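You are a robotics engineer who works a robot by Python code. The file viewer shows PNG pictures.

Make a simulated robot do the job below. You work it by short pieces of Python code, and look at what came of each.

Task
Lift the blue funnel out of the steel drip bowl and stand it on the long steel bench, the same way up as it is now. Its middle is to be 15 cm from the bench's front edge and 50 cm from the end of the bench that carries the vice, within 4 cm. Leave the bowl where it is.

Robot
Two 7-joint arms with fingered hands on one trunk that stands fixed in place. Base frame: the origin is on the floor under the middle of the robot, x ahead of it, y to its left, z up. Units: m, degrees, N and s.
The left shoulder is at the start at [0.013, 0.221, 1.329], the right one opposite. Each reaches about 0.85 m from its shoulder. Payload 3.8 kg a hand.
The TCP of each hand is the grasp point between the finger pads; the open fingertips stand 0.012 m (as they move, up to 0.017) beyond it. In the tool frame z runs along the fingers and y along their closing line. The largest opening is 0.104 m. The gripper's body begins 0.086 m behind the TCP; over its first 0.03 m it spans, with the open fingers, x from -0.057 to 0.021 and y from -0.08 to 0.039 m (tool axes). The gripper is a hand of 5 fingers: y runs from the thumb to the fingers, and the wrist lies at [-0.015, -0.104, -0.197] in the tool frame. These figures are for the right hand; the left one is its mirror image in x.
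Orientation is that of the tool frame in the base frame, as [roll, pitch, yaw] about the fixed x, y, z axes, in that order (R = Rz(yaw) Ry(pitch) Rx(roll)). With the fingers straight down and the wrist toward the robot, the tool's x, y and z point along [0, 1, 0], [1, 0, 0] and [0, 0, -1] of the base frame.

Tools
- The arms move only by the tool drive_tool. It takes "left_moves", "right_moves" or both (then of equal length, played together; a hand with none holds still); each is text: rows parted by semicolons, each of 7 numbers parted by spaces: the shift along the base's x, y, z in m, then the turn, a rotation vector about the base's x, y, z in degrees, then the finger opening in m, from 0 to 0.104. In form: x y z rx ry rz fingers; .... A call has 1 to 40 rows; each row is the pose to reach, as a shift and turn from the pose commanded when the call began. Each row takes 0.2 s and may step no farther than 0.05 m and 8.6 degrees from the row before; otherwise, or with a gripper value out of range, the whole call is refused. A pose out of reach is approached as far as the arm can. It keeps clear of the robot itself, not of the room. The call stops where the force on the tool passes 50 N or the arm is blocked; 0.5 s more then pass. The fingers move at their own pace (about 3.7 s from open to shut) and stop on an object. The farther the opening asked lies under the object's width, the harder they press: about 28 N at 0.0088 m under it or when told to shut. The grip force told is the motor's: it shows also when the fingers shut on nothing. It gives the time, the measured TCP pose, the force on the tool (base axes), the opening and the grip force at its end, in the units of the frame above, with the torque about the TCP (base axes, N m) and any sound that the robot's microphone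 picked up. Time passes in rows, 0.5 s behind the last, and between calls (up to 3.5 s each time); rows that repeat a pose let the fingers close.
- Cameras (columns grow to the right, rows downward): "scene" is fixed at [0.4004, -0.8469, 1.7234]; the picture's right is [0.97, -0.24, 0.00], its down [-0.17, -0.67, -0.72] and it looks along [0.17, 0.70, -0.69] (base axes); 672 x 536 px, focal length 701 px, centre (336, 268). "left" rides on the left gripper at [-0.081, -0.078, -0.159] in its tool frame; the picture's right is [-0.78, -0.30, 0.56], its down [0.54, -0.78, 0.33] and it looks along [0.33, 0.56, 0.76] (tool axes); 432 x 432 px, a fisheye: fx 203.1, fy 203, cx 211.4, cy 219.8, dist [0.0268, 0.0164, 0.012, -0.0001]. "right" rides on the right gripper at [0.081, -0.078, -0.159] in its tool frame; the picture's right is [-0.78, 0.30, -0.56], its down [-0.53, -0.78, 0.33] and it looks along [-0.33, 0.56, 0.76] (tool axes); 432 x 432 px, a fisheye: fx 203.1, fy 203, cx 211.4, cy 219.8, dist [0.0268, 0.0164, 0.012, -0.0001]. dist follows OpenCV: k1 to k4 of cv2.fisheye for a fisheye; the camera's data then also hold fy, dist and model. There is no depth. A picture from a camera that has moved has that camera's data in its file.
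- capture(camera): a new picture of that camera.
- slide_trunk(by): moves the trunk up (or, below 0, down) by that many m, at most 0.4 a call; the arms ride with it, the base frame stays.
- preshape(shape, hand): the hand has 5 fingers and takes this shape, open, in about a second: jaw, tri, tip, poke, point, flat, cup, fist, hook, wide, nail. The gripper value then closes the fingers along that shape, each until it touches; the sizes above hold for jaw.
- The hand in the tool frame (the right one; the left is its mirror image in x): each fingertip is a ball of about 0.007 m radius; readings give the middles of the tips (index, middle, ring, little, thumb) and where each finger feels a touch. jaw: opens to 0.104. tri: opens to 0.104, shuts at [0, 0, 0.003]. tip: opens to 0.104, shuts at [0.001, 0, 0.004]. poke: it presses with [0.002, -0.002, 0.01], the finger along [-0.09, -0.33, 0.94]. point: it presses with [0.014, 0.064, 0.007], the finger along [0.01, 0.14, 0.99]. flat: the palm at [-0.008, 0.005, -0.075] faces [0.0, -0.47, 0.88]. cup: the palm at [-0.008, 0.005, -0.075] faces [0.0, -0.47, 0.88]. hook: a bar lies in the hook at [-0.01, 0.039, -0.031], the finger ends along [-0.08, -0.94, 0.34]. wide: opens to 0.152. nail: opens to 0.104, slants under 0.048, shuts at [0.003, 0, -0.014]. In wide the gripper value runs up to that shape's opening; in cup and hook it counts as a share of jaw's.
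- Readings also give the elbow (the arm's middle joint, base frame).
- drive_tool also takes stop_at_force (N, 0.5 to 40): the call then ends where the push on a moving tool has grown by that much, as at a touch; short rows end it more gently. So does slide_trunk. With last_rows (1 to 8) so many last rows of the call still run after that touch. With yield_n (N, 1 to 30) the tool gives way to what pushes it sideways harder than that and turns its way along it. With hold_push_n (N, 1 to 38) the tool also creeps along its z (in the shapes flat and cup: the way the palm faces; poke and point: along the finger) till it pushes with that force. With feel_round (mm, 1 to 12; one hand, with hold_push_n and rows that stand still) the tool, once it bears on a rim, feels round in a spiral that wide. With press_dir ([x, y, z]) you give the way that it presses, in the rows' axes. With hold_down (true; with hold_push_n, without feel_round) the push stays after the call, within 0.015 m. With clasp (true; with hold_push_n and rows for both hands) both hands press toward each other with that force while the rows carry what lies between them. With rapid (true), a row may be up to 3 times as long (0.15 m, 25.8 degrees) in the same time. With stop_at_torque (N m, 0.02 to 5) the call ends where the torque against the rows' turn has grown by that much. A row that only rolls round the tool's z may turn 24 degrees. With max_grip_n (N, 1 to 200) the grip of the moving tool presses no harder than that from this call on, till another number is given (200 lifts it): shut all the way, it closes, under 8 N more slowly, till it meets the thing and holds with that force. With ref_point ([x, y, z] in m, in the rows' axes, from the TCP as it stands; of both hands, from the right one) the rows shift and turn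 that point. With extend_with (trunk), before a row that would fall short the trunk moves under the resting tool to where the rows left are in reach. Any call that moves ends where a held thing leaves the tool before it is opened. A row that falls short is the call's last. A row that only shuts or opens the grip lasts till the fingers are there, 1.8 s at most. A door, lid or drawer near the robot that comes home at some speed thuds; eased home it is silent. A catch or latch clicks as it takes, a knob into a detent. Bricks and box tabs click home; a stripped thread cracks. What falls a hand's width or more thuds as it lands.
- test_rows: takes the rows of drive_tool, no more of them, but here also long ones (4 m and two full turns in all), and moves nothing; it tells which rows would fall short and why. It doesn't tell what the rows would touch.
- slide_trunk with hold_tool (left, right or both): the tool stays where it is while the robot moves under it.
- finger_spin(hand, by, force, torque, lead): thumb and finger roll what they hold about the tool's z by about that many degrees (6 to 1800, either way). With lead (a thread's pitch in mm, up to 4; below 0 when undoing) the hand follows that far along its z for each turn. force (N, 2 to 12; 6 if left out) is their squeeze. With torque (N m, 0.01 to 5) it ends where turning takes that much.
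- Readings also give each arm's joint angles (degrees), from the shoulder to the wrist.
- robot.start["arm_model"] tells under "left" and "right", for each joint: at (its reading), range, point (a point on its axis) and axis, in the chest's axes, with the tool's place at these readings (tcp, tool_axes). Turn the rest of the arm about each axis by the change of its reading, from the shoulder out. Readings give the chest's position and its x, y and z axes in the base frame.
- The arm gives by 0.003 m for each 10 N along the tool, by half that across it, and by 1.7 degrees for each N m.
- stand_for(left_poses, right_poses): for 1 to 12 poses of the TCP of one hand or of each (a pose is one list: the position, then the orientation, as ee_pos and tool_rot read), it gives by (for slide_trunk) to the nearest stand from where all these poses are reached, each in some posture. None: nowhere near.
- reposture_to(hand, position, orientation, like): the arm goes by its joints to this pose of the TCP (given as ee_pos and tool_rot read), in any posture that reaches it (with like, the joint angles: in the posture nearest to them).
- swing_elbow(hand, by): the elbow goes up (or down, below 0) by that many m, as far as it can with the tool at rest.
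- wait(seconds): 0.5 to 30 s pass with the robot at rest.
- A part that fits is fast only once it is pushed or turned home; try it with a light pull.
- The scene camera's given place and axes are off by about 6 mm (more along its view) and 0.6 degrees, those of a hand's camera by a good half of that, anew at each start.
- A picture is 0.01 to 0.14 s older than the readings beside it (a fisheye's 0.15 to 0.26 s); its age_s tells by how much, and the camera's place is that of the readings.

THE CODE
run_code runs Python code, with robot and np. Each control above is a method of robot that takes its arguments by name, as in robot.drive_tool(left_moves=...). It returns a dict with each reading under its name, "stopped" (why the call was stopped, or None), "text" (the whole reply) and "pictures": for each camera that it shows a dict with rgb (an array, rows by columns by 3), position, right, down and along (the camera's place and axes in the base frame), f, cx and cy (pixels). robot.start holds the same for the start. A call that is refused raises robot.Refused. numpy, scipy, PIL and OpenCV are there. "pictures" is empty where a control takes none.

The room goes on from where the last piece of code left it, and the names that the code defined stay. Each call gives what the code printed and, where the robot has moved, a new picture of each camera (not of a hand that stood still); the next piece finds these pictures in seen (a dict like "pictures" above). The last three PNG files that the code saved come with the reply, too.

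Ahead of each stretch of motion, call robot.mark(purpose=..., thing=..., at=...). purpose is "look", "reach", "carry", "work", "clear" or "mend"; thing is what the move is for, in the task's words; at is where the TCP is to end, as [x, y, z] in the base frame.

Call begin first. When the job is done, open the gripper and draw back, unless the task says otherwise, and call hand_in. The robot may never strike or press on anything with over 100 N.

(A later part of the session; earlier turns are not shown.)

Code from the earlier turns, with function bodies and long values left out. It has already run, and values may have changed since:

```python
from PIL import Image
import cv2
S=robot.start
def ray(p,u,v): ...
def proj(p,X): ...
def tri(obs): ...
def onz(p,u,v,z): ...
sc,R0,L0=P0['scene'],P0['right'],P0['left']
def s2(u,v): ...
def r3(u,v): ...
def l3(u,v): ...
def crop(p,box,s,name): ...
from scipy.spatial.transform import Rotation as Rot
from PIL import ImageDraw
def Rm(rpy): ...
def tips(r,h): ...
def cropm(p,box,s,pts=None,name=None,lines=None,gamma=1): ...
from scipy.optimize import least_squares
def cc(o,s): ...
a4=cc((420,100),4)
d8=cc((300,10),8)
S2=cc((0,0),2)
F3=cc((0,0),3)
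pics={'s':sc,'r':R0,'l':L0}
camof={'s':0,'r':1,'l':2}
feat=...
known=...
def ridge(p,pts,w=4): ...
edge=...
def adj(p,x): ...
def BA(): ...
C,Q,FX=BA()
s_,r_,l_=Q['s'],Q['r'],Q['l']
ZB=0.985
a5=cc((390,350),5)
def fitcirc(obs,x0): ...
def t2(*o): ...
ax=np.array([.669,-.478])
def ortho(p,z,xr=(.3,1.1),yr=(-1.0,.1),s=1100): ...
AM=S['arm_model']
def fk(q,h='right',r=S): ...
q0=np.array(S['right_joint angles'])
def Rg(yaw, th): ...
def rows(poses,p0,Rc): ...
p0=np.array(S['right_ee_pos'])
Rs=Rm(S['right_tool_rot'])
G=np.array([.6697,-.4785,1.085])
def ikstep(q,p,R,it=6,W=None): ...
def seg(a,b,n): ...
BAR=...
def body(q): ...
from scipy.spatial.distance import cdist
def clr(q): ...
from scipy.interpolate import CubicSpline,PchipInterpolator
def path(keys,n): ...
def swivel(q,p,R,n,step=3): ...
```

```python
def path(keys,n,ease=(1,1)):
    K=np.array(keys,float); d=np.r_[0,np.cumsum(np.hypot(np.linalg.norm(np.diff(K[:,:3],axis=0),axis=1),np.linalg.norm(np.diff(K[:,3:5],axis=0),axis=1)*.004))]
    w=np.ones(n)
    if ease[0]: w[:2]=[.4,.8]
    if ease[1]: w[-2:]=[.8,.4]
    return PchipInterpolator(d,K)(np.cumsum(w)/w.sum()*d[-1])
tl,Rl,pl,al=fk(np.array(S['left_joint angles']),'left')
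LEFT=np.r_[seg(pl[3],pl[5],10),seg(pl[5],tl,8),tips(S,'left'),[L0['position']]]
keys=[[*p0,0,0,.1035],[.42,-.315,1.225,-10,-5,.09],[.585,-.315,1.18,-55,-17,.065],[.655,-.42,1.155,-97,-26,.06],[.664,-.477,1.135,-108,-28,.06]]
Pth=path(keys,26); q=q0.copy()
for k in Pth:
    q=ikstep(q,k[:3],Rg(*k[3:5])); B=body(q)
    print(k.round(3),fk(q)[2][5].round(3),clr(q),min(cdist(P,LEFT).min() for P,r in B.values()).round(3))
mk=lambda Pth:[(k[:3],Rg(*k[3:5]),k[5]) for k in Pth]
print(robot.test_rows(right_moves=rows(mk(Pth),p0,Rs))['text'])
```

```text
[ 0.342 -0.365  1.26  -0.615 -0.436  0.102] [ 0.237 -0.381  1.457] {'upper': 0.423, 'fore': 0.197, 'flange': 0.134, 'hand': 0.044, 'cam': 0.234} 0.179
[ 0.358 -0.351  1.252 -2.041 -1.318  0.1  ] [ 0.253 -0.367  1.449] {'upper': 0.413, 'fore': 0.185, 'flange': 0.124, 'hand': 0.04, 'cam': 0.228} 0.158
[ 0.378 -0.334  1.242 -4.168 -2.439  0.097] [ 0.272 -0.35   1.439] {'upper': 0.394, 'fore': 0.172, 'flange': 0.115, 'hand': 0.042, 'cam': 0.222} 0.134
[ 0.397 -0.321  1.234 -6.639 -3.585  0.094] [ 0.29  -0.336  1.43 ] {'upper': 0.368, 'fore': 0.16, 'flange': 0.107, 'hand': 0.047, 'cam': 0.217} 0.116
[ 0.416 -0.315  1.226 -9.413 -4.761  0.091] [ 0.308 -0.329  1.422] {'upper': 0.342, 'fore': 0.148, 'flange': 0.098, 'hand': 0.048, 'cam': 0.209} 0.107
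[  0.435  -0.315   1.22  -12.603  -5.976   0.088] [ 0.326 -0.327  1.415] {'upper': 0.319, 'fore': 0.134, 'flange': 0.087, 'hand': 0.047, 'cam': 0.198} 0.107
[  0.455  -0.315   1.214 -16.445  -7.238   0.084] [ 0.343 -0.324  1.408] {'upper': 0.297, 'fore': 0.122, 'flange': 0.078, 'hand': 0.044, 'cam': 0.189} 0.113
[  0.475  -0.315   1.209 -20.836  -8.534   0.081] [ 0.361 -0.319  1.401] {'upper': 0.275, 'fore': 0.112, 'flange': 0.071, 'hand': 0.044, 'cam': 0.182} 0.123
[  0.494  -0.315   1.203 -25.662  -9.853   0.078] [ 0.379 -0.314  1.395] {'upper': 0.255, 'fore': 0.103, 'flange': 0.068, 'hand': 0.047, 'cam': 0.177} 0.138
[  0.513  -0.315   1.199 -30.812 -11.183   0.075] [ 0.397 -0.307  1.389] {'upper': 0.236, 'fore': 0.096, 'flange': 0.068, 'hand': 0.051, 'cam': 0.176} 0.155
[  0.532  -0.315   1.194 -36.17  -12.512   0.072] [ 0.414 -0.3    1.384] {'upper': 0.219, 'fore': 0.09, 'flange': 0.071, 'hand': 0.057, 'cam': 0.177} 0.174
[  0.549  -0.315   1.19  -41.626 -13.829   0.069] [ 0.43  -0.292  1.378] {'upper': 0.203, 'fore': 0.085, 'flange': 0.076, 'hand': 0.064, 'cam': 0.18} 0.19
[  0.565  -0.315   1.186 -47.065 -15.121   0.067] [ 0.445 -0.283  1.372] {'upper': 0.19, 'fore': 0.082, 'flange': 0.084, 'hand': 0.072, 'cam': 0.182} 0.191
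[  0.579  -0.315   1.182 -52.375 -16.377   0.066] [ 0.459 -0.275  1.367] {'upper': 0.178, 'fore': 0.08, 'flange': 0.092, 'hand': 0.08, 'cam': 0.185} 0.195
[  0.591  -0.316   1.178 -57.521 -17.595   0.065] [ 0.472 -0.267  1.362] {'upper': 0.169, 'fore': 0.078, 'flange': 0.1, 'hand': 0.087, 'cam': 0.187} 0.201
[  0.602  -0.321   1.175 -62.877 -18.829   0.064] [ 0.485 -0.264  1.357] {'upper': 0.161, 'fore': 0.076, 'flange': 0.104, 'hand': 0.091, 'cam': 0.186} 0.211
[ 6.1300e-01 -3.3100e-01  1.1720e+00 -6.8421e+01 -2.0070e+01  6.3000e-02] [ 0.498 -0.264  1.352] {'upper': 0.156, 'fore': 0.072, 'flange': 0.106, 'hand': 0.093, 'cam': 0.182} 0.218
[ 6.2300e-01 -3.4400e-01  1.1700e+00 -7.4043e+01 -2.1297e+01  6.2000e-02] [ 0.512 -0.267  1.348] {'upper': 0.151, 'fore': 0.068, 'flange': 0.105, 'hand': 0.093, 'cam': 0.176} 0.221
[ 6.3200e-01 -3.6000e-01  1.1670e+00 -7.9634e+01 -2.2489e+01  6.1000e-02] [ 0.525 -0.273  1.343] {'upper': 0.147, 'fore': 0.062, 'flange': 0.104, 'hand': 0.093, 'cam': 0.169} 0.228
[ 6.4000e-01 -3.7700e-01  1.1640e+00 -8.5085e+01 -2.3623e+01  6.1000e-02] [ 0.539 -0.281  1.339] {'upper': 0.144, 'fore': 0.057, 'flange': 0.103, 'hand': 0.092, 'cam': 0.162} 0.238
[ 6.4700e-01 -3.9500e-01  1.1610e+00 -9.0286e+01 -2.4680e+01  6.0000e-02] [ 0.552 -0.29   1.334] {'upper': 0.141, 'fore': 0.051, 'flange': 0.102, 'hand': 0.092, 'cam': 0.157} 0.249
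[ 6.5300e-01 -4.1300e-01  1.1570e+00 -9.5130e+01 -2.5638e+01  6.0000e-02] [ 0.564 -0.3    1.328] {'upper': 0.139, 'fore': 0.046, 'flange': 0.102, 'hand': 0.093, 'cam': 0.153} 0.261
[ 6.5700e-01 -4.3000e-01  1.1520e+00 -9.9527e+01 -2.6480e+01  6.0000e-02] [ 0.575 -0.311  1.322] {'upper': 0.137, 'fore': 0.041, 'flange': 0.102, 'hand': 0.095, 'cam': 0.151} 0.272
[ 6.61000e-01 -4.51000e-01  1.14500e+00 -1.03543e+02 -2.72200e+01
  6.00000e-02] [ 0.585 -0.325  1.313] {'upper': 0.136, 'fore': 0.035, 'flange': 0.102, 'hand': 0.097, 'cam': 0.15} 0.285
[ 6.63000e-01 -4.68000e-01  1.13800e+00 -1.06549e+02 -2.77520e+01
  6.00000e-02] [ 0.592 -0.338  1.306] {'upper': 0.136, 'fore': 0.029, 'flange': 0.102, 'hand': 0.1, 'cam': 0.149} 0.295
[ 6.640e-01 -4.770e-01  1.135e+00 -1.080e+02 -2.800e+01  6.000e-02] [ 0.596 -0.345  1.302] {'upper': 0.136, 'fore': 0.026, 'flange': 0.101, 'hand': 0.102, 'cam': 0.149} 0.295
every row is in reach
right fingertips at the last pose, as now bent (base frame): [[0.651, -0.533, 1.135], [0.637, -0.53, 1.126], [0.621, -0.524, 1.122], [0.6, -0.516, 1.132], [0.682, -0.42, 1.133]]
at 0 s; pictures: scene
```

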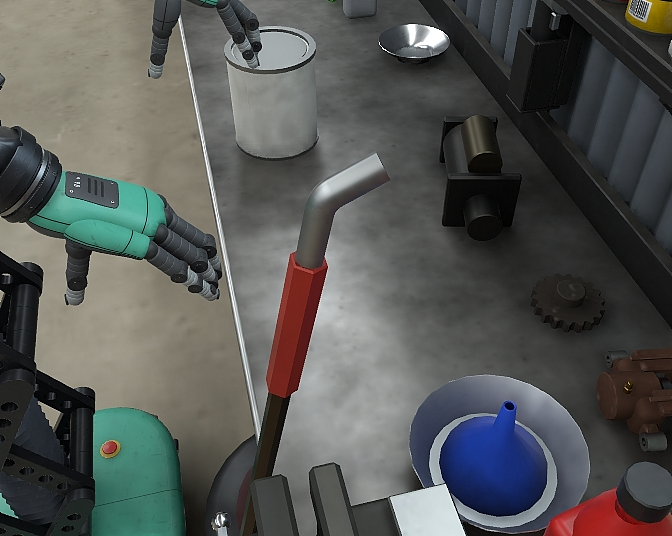

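```python
np.set_printoptions(suppress=True,linewidth=160)
keys=[[*p0,0,0,.1035],[.41,-.303,1.225,-10,-5,.09],[.53,-.30,1.19,-38,-13,.072],[.605,-.32,1.172,-65,-19,.06]]
Pth=path(keys,14); q=q0.copy(); m=[]
for k in Pth:
    q=ikstep(q,k[:3],Rg(*k[3:5])); m.append(min(clr(q).values()))
print(m,q.round(0))
def show(r):
    print(r['stopped']); print('\n'.join(l for l in r['text'].split('\n') if not l.startswith('left_')))
robot.mark(purpose='reach',thing='blue funnel',at=[.670,-.478,1.087])
r1=robot.drive_tool(right_moves=rows(mk(Pth),p0,Rs)); show(r1)
cur=Pth[-1].copy()
```

```text
[0.046, 0.048, 0.057, 0.061, 0.058, 0.057, 0.057, 0.062, 0.069, 0.075, 0.081, 0.082, 0.079, 0.077] [ 63.  44. -47.  90.  29. -98.  95.]
None
clock: 3.3
right_ee_pos: [0.6041, -0.3187, 1.1708]
right_tool_rot: [179.8, -19.1, 24.9]
right_wrist_force: [-0.6, 1.0, -1.1]
right_ft_torque: [0.01, -0.02, -0.05]
right_grip_width: 0.0603
right_gripper_force: 0.0
right_shape: jaw
right_fingertips: [[0.006, 0.0383, 0.0039], [-0.0107, 0.038, 0.0037], [-0.0264, 0.0385, -0.0004], [-0.042, 0.0392, -0.0112], [-0.0006, -0.0372, 0.0034]]
right_joint angles: [62.9, 44.8, -47.6, 91.0, 29.5, -97.7, 96.2]
right_elbow: [0.2206, -0.4152, 1.2417]
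right joints allow a turn about the tool's z of: [90.0, -170.0]
trunk travel left (down, up): [-0.399, 0.057]
chest position: [-0.0265, -0.0007, 1.3288]
chest axes: [[0.9999, 0.0, -0.0103], [0.0, 1.0, 0.0001], [0.0103, -0.0001, 0.9999]]
at 3 s; pictures: scene, right
```

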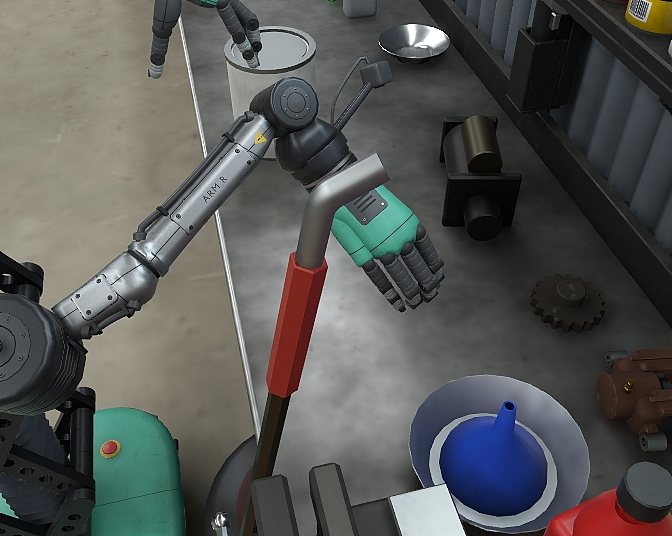

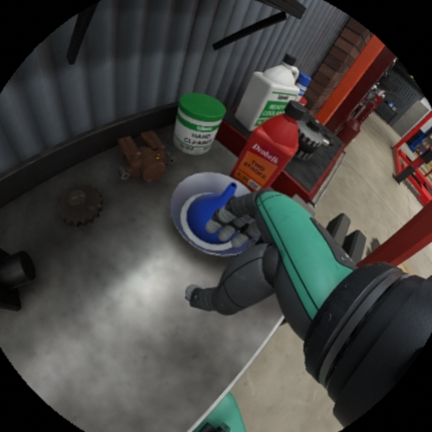

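```python
P1=dict(seen); r_1=adj(P1['right'],C[1]); s_1=adj(P1['scene'],C[0])
pts=np.array([FX[k] for k in ['spout','nipple','bush1','bush2','stain','hub','nose']])
cropm(r_1,(110,80,350,270),6,np.r_[pts,tips(r1,'right')],'a.png',lines=[seg([.41,-.697,ZB],[.99,-.697,ZB],30)],gamma=.7)
ortho(r_1,ZB).save('b.png')
cropm(s_1,(320,200,480,330),7,tips(r1,'right'),'c.png')
```

```text
at 3 s; pictures: a.png, b.png, c.png
```

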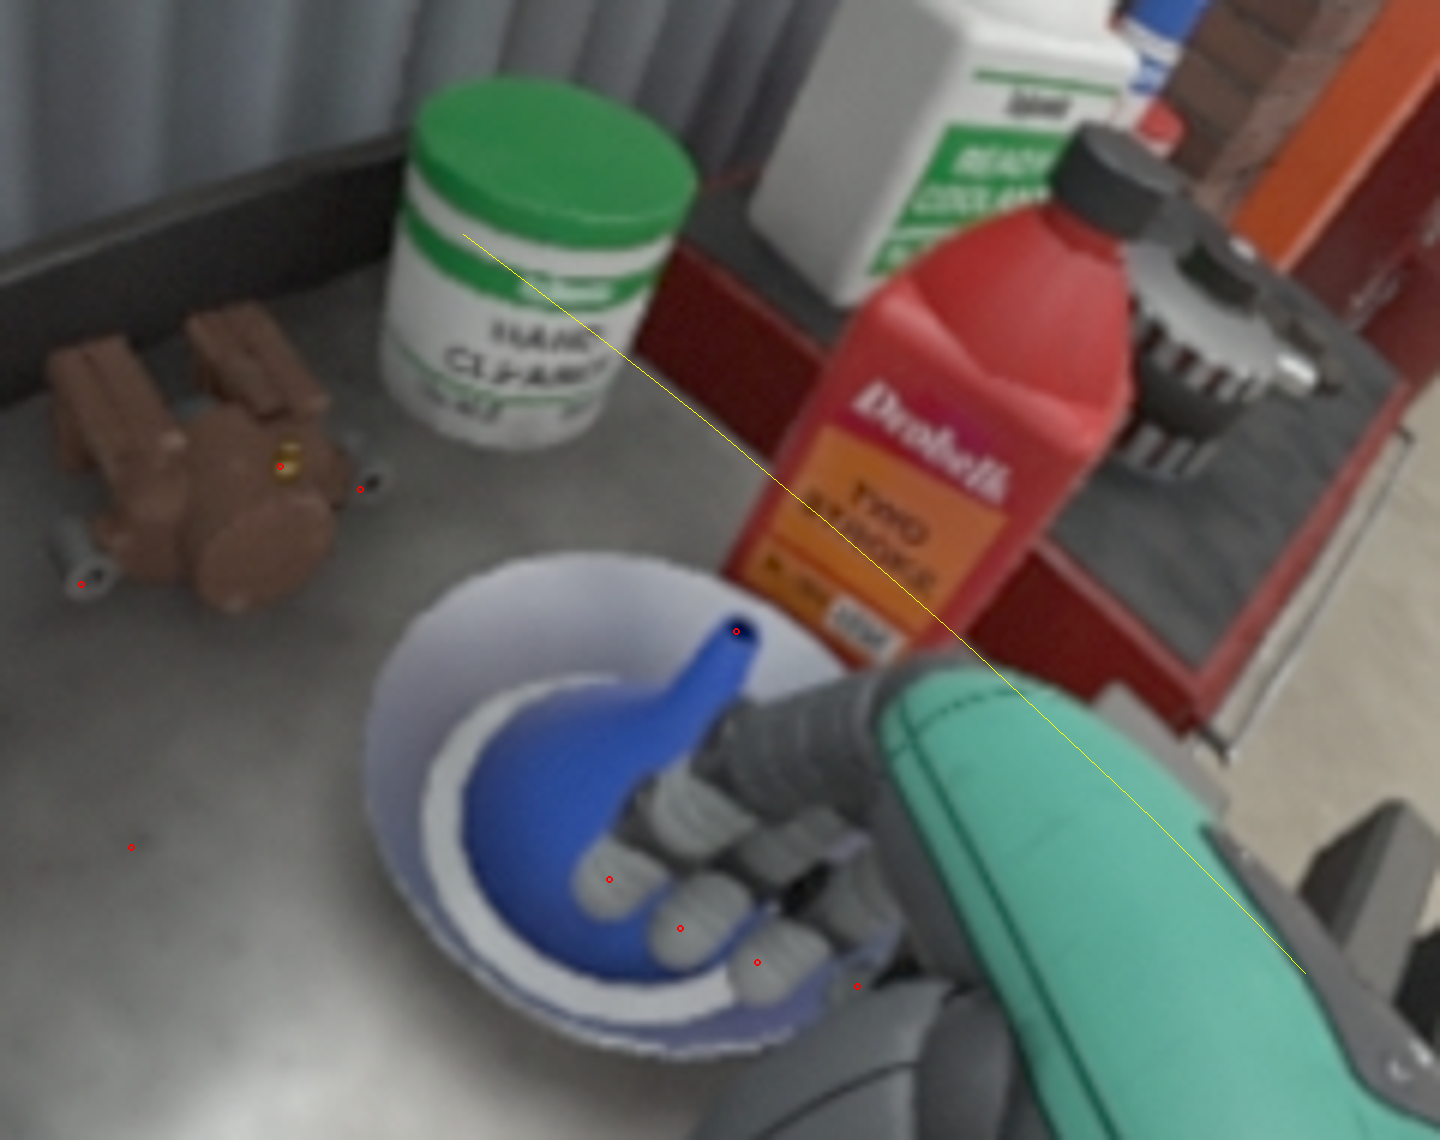

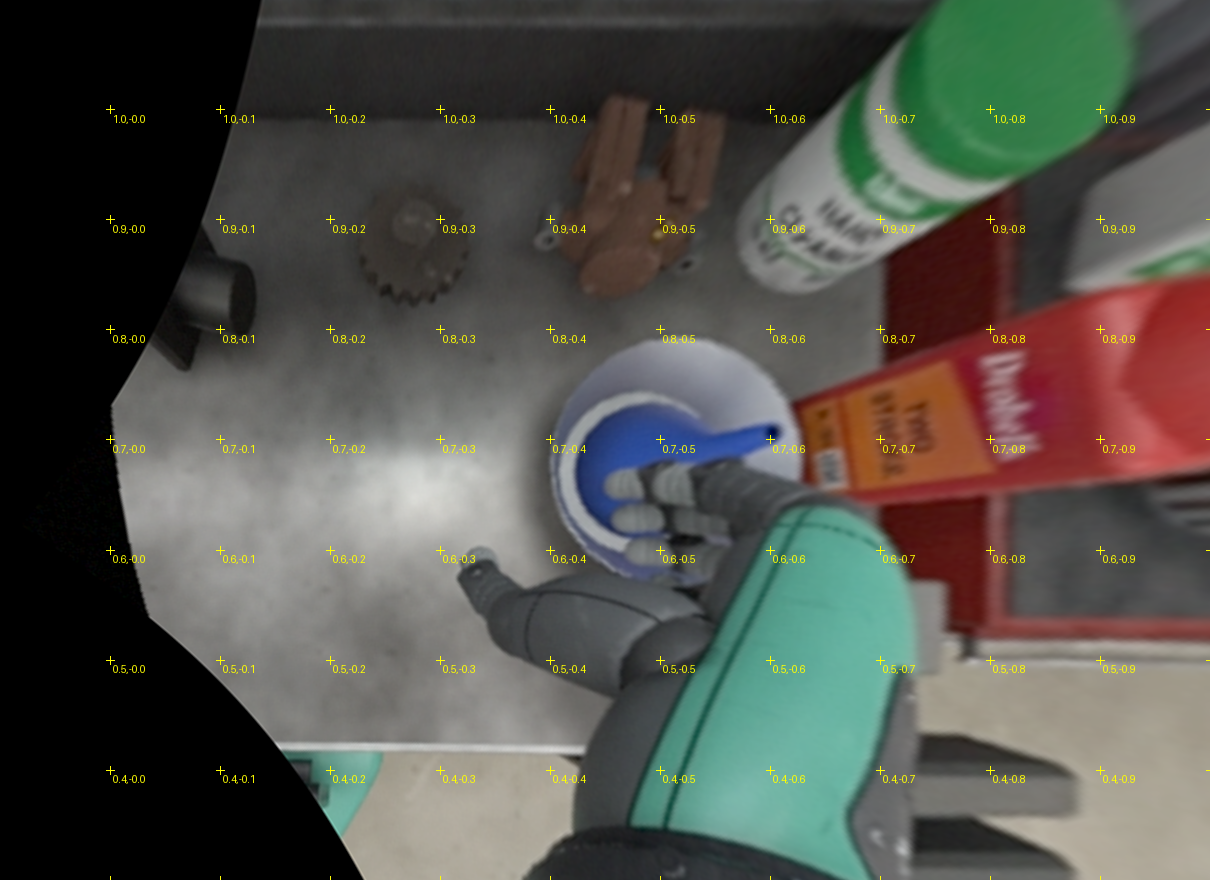

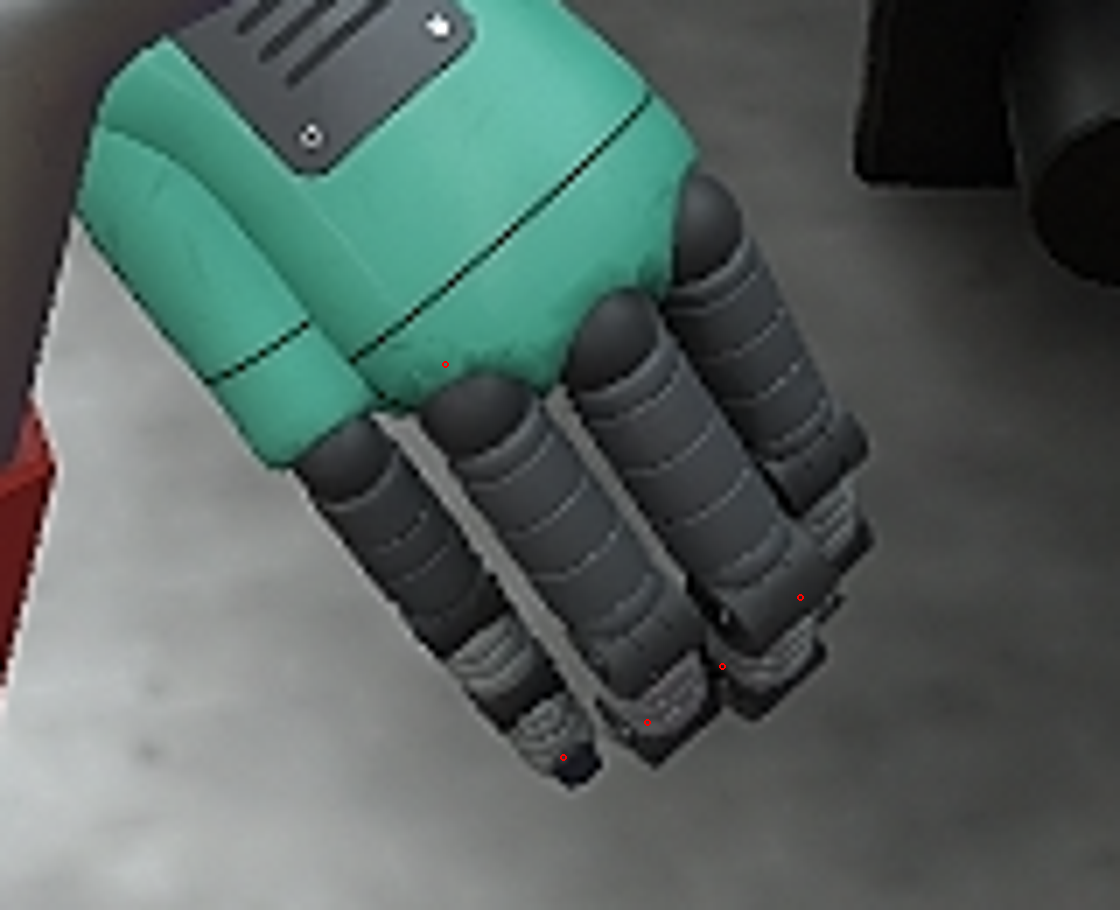

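```python
k6=cc((110,80),6)
pics['r1']=P1['right']; camof['r1']=1
for n,uv in dict(spout=(740,630),nipple=(289,461),bush1=(93,577),bush2=(371,482),stain=(136,838)).items(): feat[n]['r1']=k6(*uv)
T1=tips(r1,'right')
known+=[('r1',T1[0],k6(610,880)),('r1',T1[1],k6(686,930)),('r1',T1[2],k6(766,967))]
edge['r1']=ridge(P1['right'],[(196,423),(212,406),(232,383),(255,356),(275,329)],5); print(edge['r1'])
C,Q,FX=BA()
s_,r_,l_,r_1=Q['s'],Q['r'],Q['l'],Q['r1']
for q in [(640,352),(700,398),(770,455)]: print('end',onz(r_1,*k6(*q),ZB))
for q in [(548,394),(672,445)]: print('end',onz(l_,*d8(*q),ZB))
print('funnel rim',fitcirc([(s_,a5(*q)) for q in [(247,560),(295,410),(420,335),(700,420),(787,570),(760,735),(630,820),(540,830),(380,780)]]+[(r_1,k6(*q)) for q in [(462,815),(490,730),(570,686),(490,905),(560,960),(640,982)]],[.67,-.48,.99,.06]))
print('cap',t2((s_,a5(1300,672)),(r_1,k6(1135,160))))
```

```text
Traceback (most recent call last):
  File "code12", line 7, in <module>
    edge['r1']=ridge(P1['right'],[(196,423),(212,406),(232,383),(255,356),(275,329)],5); print(edge['r1'])
               ~~~~~^^^^^^^^^^^^^^^^^^^^^^^^^^^^^^^^^^^^^^^^^^^^^^^^^^^^^^^^^^^^^^^^^^^
  File "code5", line 30, in ridge
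    t=pts[min(i+1,len(pts)-1)]-pts[max(i-1,0)]; t/=np.linalg.norm(t); n=np.array([-t[1],t[0]])
                                                ^^^^^^^^^^^^^^^^^^^^
numpy._core._exceptions._UFuncOutputCastingError: Cannot cast ufunc 'divide' output from dtype('float64') to dtype('int64') with casting rule 'same_kind'
at 3 s; pictures: none, as the robot has not moved
```

```python
edge['r1']=ridge(P1['right'],np.array([(196,423),(212,406),(232,383),(255,356),(275,329)],float),5); print(edge['r1'])
C,Q,FX=BA()
s_,r_,l_,r_1=Q['s'],Q['r'],Q['l'],Q['r1']
for q in [(640,352),(700,398),(770,455)]: print('end',onz(r_1,*k6(*q),ZB))
for q in [(548,394),(672,445)]: print('end',onz(l_,*d8(*q),ZB))
print('funnel rim',fitcirc([(s_,a5(*q)) for q in [(247,560),(295,410),(420,335),(700,420),(787,570),(760,735),(630,820),(540,830),(380,780)]]+[(r_1,k6(*q)) for q in [(462,815),(490,730),(570,686),(490,905),(560,960),(640,982)]],[.67,-.48,.99,.06]))
print('cap',t2((s_,a5(1300,672)),(r_1,k6(1135,160))))
```

```text
[[196.53617396 423.50463432]
 [212.38486326 406.34637693]
 [232.30750586 383.26445504]
 [254.3951109  355.51832905]
 [274.34565017 328.51529643]]
spout s [-0.1  0.1]; spout r [0.1 0.1]; spout l [-0.4  0.1]; spout r1 [ 0.1 -0.2]; [ 0.6686 -0.4795  1.1084]
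nipple s [-0. -0.]; nipple r [0.4 0.1]; nipple l [0.2 0.1]; nipple r1 [-0.2  0. ]; [ 0.8378 -0.4551  1.0491]
bush1 s [-0. -0.]; bush1 r [0.4 0.3]; bush1 l [ 0.3 -0.2]; bush1 r1 [-0.4  0.2]; [ 0.8628 -0.3861  1.0087]
bush2 s [ 0.  -0.1]; bush2 r [0.5 0.2]; bush2 l [ 0.3 -0.1]; bush2 r1 [-0.4  0.2]; [ 0.8419 -0.5037  1.0086]
stain s [ 0.4 -0.3]; stain r [0.6 0.3]; stain l [0.  0.5]; stain r1 [0.2 0.5]; [ 0.7728 -0.3434  0.987 ]
hub s [-0.1  0.3]; hub r [-0.1 -0.2]; hub l [-0.4 -0.5]; [ 0.8672 -0.2728  1.0194]
nose s [-0.1  0.1]; nose r [ 0.  -0.1]; nose l [-0.2 -0.1]; [ 0.7978 -0.1323  1.028 ]
pt s [-0.   0.3]; pt r [ 0.2 -1. ]; pt l [0.2 0.3]; [ 0.7608 -0.0649  1.0807]
pb s [ 0.3 -0.5]; pb r [-0.5  0.6]; pb l [ 0.6 -0. ]; [ 0.7596 -0.0705  0.9912]
rt s [-0.1  0.6]; rt r [ 0.1 -0.8]; rt l [-0.4 -0.1]; [0.8138 0.0939 1.0738]
estop s [-0.  0.]; estop l [-0.  -0.1]; [0.0918 0.1324 0.2771]
foot r [ 0.3 -0.2]; foot l [0.  0.3]; [ 0.2032 -0.4408  0.0859]
known s [0.8 0.9]
known s [-0.3 -0.7]
known s [-1.6 -1.2]
known s [-0.5  0.1]
known r [ 0.1 -1.3]
known r [-0.  -0.4]
known r [-0.6  0.9]
known r [ 1.4 -0.5]
known l [-0.4  0.1]
known l [ 0.9 -0.2]
known l [0.9 0.5]
known l [-0.7 -0.1]
known r1 [ 0.1 -0.1]
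known r1 [-0.8 -0.4]
known r1 [-1.4 -0.8]
[[-0.0051  0.0003  0.0094]
 [ 0.0017 -0.0025 -0.005 ]
 [ 0.0023  0.0021  0.0029]] [[-0.87 -0.06  0.21]
 [ 0.19  0.4  -0.19]
 [-0.26  0.14  0.16]] edge [0.4172 0.0038 0.9797] 23.34212724320114
end [ 0.862  -0.7084  0.985 ]
end [ 0.82   -0.7096  0.985 ]
end [ 0.7716 -0.7096  0.985 ]
end [ 0.8757 -0.6992  0.985 ]
end [ 0.8085 -0.7006  0.985 ]
funnel rim (array([ 0.6682, -0.481 ,  0.9959,  0.0624]), np.float64(0.0014))
cap (array([ 0.6838, -0.6441,  1.2336]), [0.0013, 0.0013])
at 3 s; pictures: none, as the robot has not moved
```

```python
AX=np.array([.6686,-.480]); YG,TG=-104,-25
off=np.array([-.0018,0,.0035])
G=np.r_[AX,1.084]-Rg(YG,TG)@off; print(G)
keys=[cur,[.648,-.40,1.162,-90,-23,.054],[G[0]-.002,G[1]+.008,1.145,YG+1,TG,.05],[G[0],G[1],1.12,YG,TG,.046],[*G,YG,TG,.042]]
Pth=path(keys,15); q=np.array(r1['right_joint angles'])
tp=np.array(r1['right_fingertips'])
for k in Pth:
    q=ikstep(q,k[:3],Rg(*k[3:5])); t_=tp.copy(); t_[:,1]=np.sign(t_[:,1])*(k[5]/2+.007)
    print(k.round(3),q.round(0),clr(q)['fore'],(cdist(k[:3]+t_@Rg(*k[3:5]).T,seg([*AX,1.06],[*AX,1.108],20)).min()-.016).round(3))
print(robot.test_rows(right_moves=rows(mk(Pth),cur[:3],Rg(*cur[3:5])))['text'])
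```

```text
[ 0.66874767 -0.48003682  1.08793279]
[  0.608  -0.324   1.172 -66.781 -19.289   0.06 ] [ 64.  44. -48.  89.  29. -98.  97.] 0.075 0.126
[  0.615  -0.333   1.171 -70.261 -19.853   0.059] [ 64.  43. -48.  86.  27. -98.  99.] 0.072 0.117
[  0.622  -0.344   1.17  -74.454 -20.529   0.058] [ 65.  42. -48.  83.  26. -98. 101.] 0.068 0.106
[  0.629  -0.357   1.169 -78.474 -21.175   0.057] [ 66.  40. -48.  79.  24. -99. 103.] 0.063 0.094
[  0.636  -0.37    1.167 -82.32  -21.788   0.056] [ 67.  39. -49.  76.  23. -98. 105.] 0.059 0.081
[  0.642  -0.384   1.165 -85.992 -22.37    0.055] [ 68.  38. -49.  72.  21. -98. 106.] 0.054 0.069
[  0.647  -0.398   1.162 -89.489 -22.92    0.054] [ 69.  37. -49.  68.  20. -97. 108.] 0.049 0.057
[  0.652  -0.414   1.16  -93.013 -23.492   0.053] [ 70.  36. -49.  63.  18. -96. 109.] 0.043 0.045
[  0.658  -0.433   1.157 -96.638 -24.106   0.053] [ 71.  34. -49.  57.  17. -95. 111.] 0.036 0.034
[  0.662  -0.452   1.154 -99.894 -24.638   0.052] [ 73.  33. -49.  52.  16. -93. 112.] 0.03 0.027
[   0.666   -0.467    1.148 -102.301  -24.959    0.051] [ 74.  31. -50.  46.  15. -91. 112.] 0.025 0.025
[   0.668   -0.477    1.137 -103.594  -25.       0.049] [ 74.  30. -50.  41.  14. -88. 113.] 0.023 0.02
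[   0.669   -0.48     1.114 -104.     -25.       0.045] [ 73.  29. -50.  39.  14. -86. 114.] 0.023 0.014
[   0.669   -0.48     1.097 -104.     -25.       0.043] [ 72.  29. -51.  38.  14. -84. 115.] 0.024 0.013
[   0.669   -0.48     1.088 -104.     -25.       0.042] [ 71.  28. -51.  37.  14. -83. 116.] 0.025 0.012
every row is in reach
right fingertips at the last pose, as now bent (base frame): [[0.665, -0.518, 1.087], [0.65, -0.514, 1.08], [0.634, -0.51, 1.076], [0.616, -0.506, 1.08], [0.677, -0.443, 1.085]]
at 3 s; pictures: scene
```

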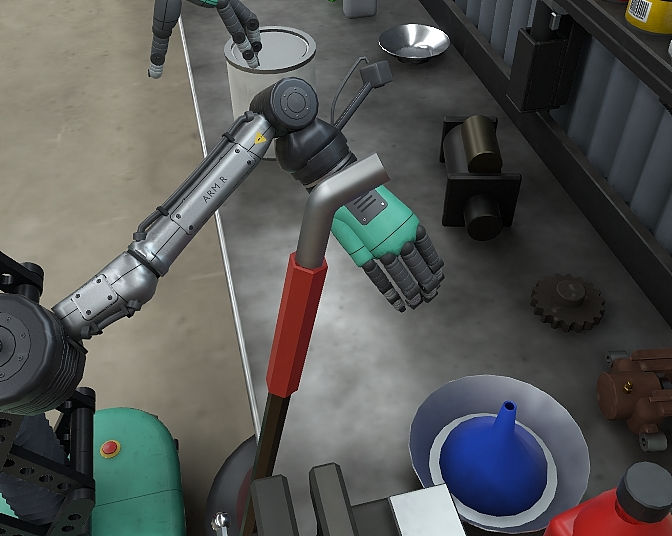

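```python
q=np.array(r1['right_joint angles']); t,R,pts,axs=fk(q,r=r1)
cropm(adj(P1['scene'],C[0]),(0,40,460,420),3,pts[3:],'a.png',lines=[pts[3:6],BAR[60:]])
print(pts.round(3),[(round(float((p-s_['position'])@s_['along']/701.2/3),5)) for p in pts[3:6]])
```

```text
[[ 0.013 -0.153  1.329]
 [ 0.013 -0.222  1.329]
 [ 0.068 -0.283  1.3  ]
 [ 0.22  -0.412  1.243]
 [ 0.319 -0.376  1.271]
 [ 0.489 -0.257  1.352]
 [ 0.516 -0.281  1.31 ]] [0.00028, 0.00029, 0.00032]
at 3 s; pictures: a.png
```

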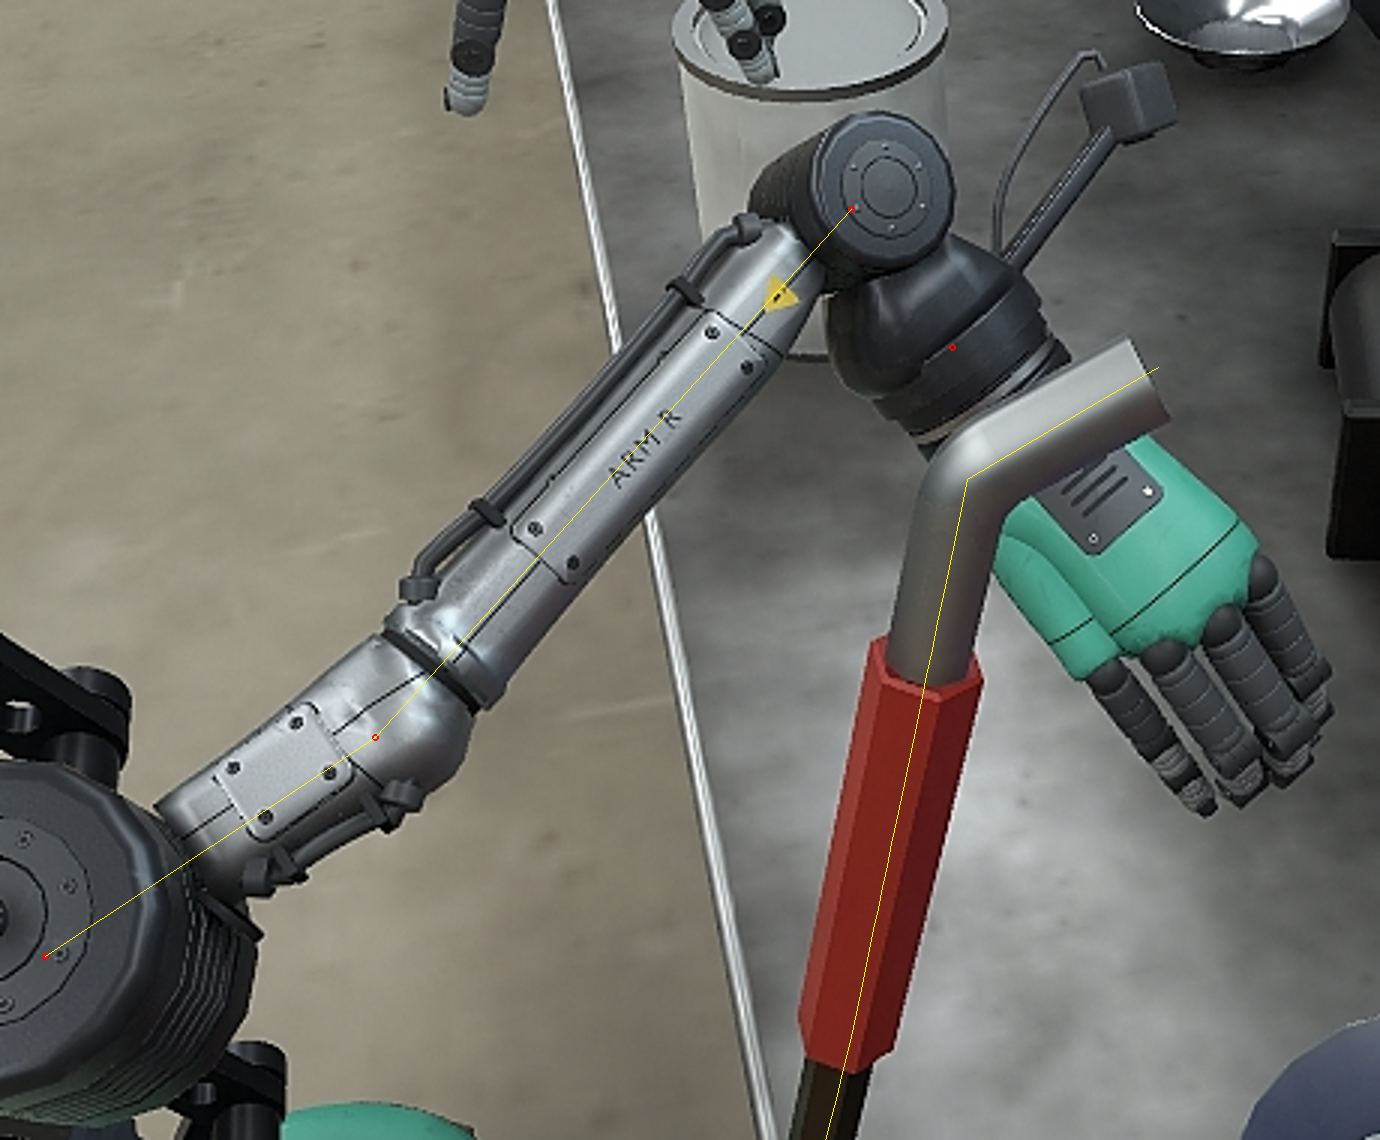

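```python
def go(Pth,**kw):
    global cur
    r=robot.drive_tool(right_moves=rows(mk(Pth),cur[:3],Rg(*cur[3:5])),**kw); show(r); cur=np.array(Pth[-1],float); return r
robot.mark(purpose='reach',thing='blue funnel',at=[round(float(v),3) for v in G])
r2=go(Pth)
P2={k:robot.capture(camera=k)['pictures'][k] for k in ['scene','right']}
def circ(c,r): a=np.linspace(0,2*np.pi,50); return np.array(c)+r*np.c_[np.cos(a),np.sin(a),0*a]
ln=[seg([*AX,1.06],[*AX,1.1084],3),circ([*AX,.994],.0625)]
cropm(adj(P2['right'],C[1]),(130,180,290,340),7,tips(r2,'right'),'a.png',lines=ln,gamma=.7)
cropm(adj(P2['scene'],C[0]),(400,340,600,536),6,tips(r2,'right'),'b.png',lines=ln,gamma=.7)
```

```text
None
clock: 6.8
right_ee_pos: [0.6674, -0.4792, 1.0873]
right_tool_rot: [-179.8, -25.1, -14.1]
right_wrist_force: [0.0, 0.4, 0.3]
right_ft_torque: [0.0, 0.0, -0.01]
right_grip_width: 0.0412
right_gripper_force: 0.2
right_shape: jaw
right_fingertips: [[0.0053, 0.029, 0.0043], [-0.0102, 0.0275, 0.0032], [-0.0272, 0.0295, -0.0007], [-0.0419, 0.0306, -0.0114], [0.0001, -0.0285, 0.0035]]
right_joint angles: [70.1, 29.1, -48.9, 39.5, 12.7, -84.1, 115.6]
right_elbow: [0.2663, -0.3431, 1.2558]
right joints allow a turn about the tool's z of: [10.0, -100.0]
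trunk travel left (down, up): [-0.399, 0.057]
chest position: [-0.0266, -0.0008, 1.3293]
chest axes: [[0.9999, 0.0, -0.0101], [0.0, 1.0, 0.0001], [0.0101, -0.0001, 0.9999]]
at 7 s; pictures: scene, right, a.png, b.png
```

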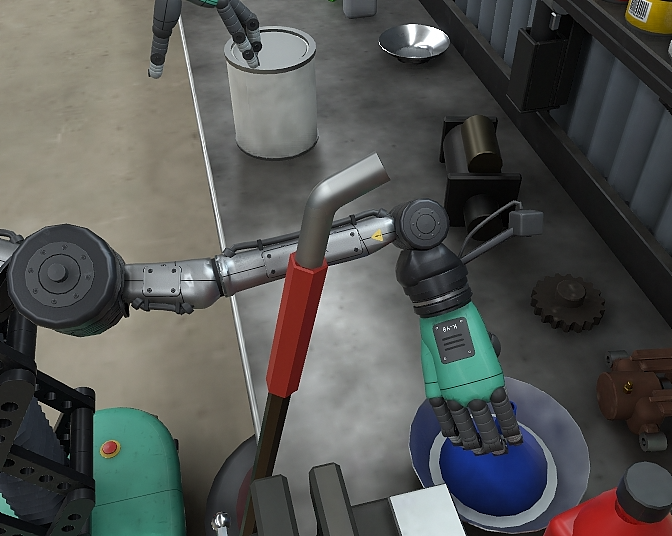

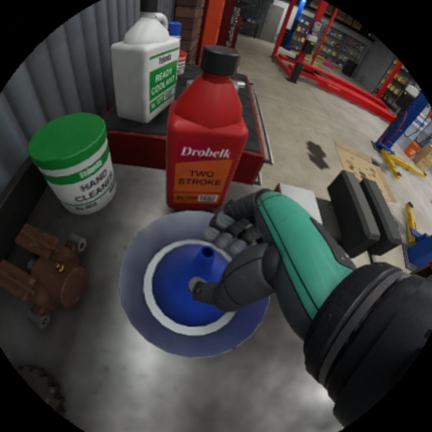

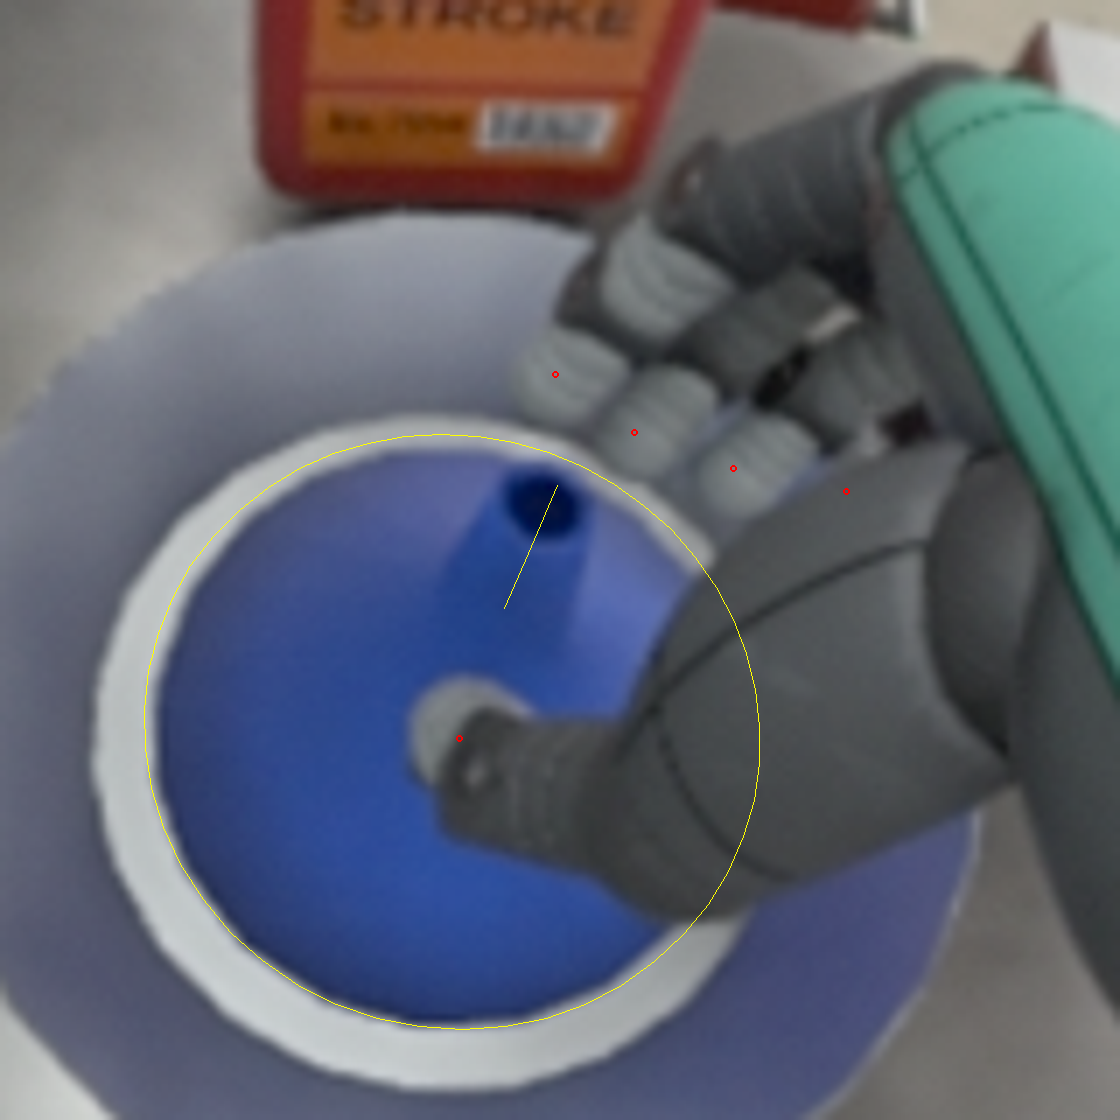

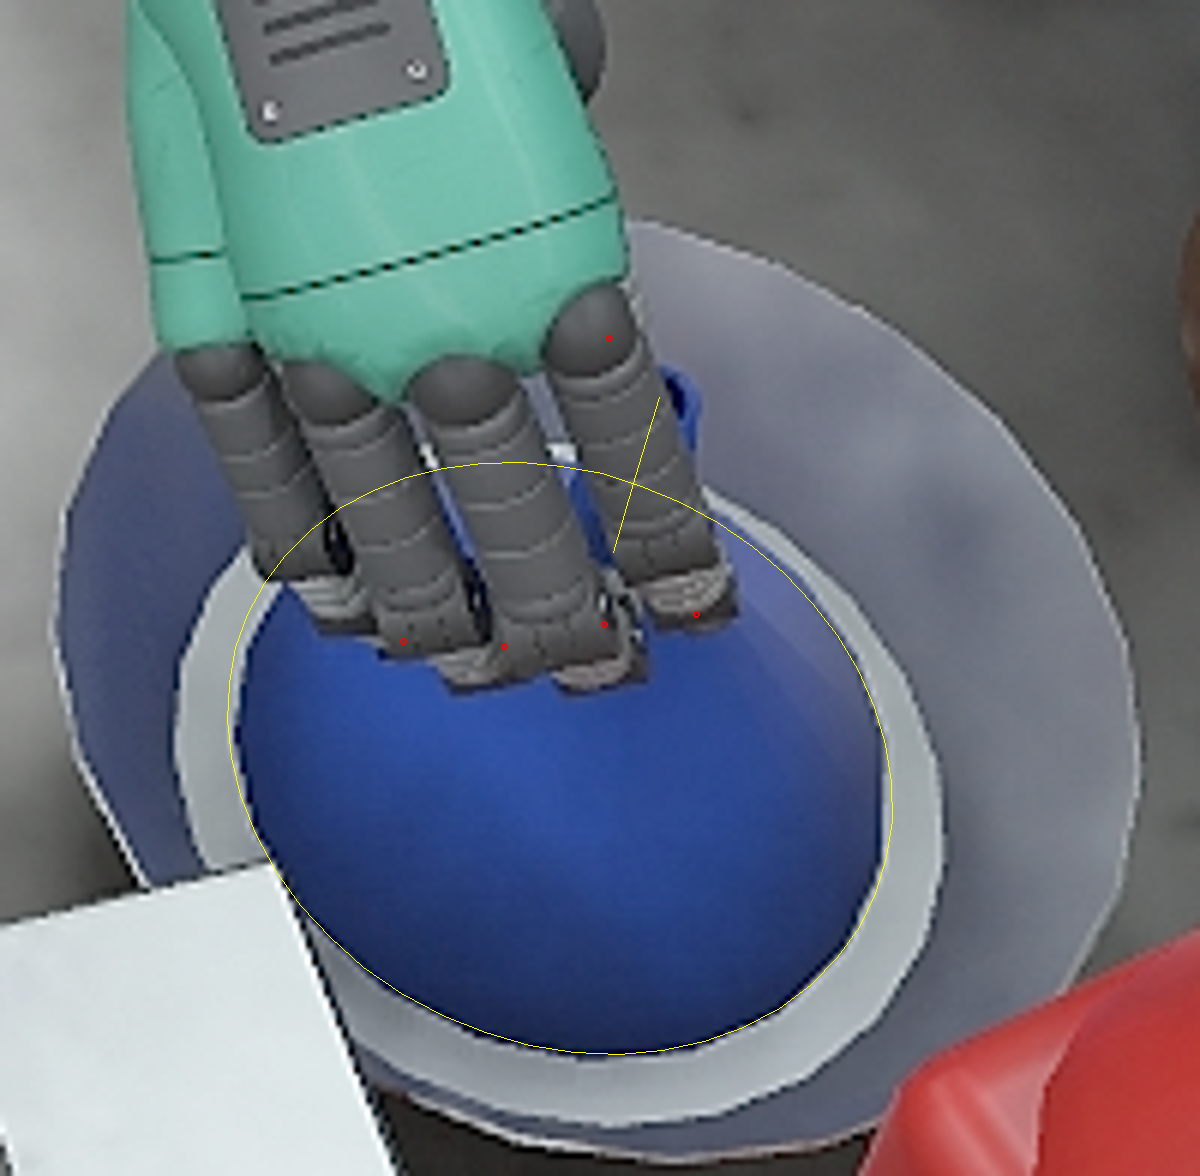

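```python
m7=cc((130,180),7); T2=tips(r2,'right')
pics['r2']=P2['right']; camof['r2']=1
feat['spout']['r2']=m7(543,506)
known+=[('r2',T2[0],m7(560,378)),('r2',T2[1],m7(642,428)),('r2',T2[2],m7(741,469)),('r2',T2[4],m7(463,730))]
Cn,Qn,FXn=BA()
cropm(Qn['r2'],(0,220,120,350),9,np.array([FXn[k] for k in ['nipple','bush1','bush2']]),'a.png',gamma=.7)
ortho(Qn['r2'],ZB).save('b.png')
```

```text
spout s [-0. -0.]; spout r [-0.1 -0.1]; spout l [-0.7  0.3]; spout r1 [-0.8  0.3]; spout r2 [ 0.4 -0.7]; [ 0.6699 -0.4786  1.1062]
nipple s [-0.  0.]; nipple r [0.6 0. ]; nipple l [0.2 0. ]; nipple r1 [-0.3  0.2]; [ 0.8388 -0.4549  1.0475]
bush1 s [-0. -0.]; bush1 r [0.5 0.2]; bush1 l [ 0.3 -0.3]; bush1 r1 [-0.5  0.3]; [ 0.8639 -0.3858  1.0069]
bush2 s [-0. -0.]; bush2 r [0.6 0.1]; bush2 l [ 0.3 -0.2]; bush2 r1 [-0.5  0.4]; [ 0.8431 -0.5036  1.0067]
stain s [ 0.4 -0.3]; stain r [0.7 0.2]; stain l [0.1 0.4]; stain r1 [0.2 0.7]; [ 0.7736 -0.343   0.9853]
hub s [-0.2  0.3]; hub r [-0.1 -0.3]; hub l [-0.4 -0.4]; [ 0.8684 -0.2719  1.0173]
nose s [-0.1  0.2]; nose r [ 0.1 -0.1]; nose l [-0.2 -0.1]; [ 0.7986 -0.1313  1.0261]
pt s [-0.   0.3]; pt r [ 0.2 -1. ]; pt l [0.2 0.3]; [ 0.7615 -0.0639  1.0791]
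pb s [ 0.3 -0.5]; pb r [-0.5  0.6]; pb l [0.6 0. ]; [ 0.7603 -0.0693  0.9892]
rt s [-0.1  0.5]; rt r [ 0.1 -0.8]; rt l [-0.3  0. ]; [0.8146 0.0954 1.072 ]
estop s [-0.  0.]; estop l [-0.  -0.1]; [0.0893 0.1348 0.2714]
foot r [ 0.4 -0.2]; foot l [0.  0.4]; [ 0.2014 -0.4406  0.0793]
known s [0.9 0.9]
known s [-0.5 -0.7]
known s [-1.6 -1.2]
known s [-0.6  0. ]
known r [ 0.4 -1.3]
known r [ 0.4 -0.4]
known r [-0.2  0.9]
known r [ 1.6 -0.3]
known l [-0.4 -0. ]
known l [ 0.9 -0.4]
known l [0.9 0.3]
known l [-0.6  0. ]
known r1 [ 0.4 -0.1]
known r1 [-0.5 -0.3]
known r1 [-1.  -0.7]
known r2 [-0.3 -0.4]
known r2 [-0.7  0.6]
known r2 [-0.7  0. ]
known r2 [-0.3  1.3]
[[-0.0042 -0.0004  0.0086]
 [ 0.0018 -0.0026 -0.0044]
 [ 0.0023  0.0018  0.0034]] [[-0.94 -0.1   0.23]
 [ 0.16  0.28 -0.24]
 [-0.37  0.1   0.17]] edge [0.417  0.0033 0.9784] 27.778263721014724
at 7 s; pictures: a.png, b.png
```

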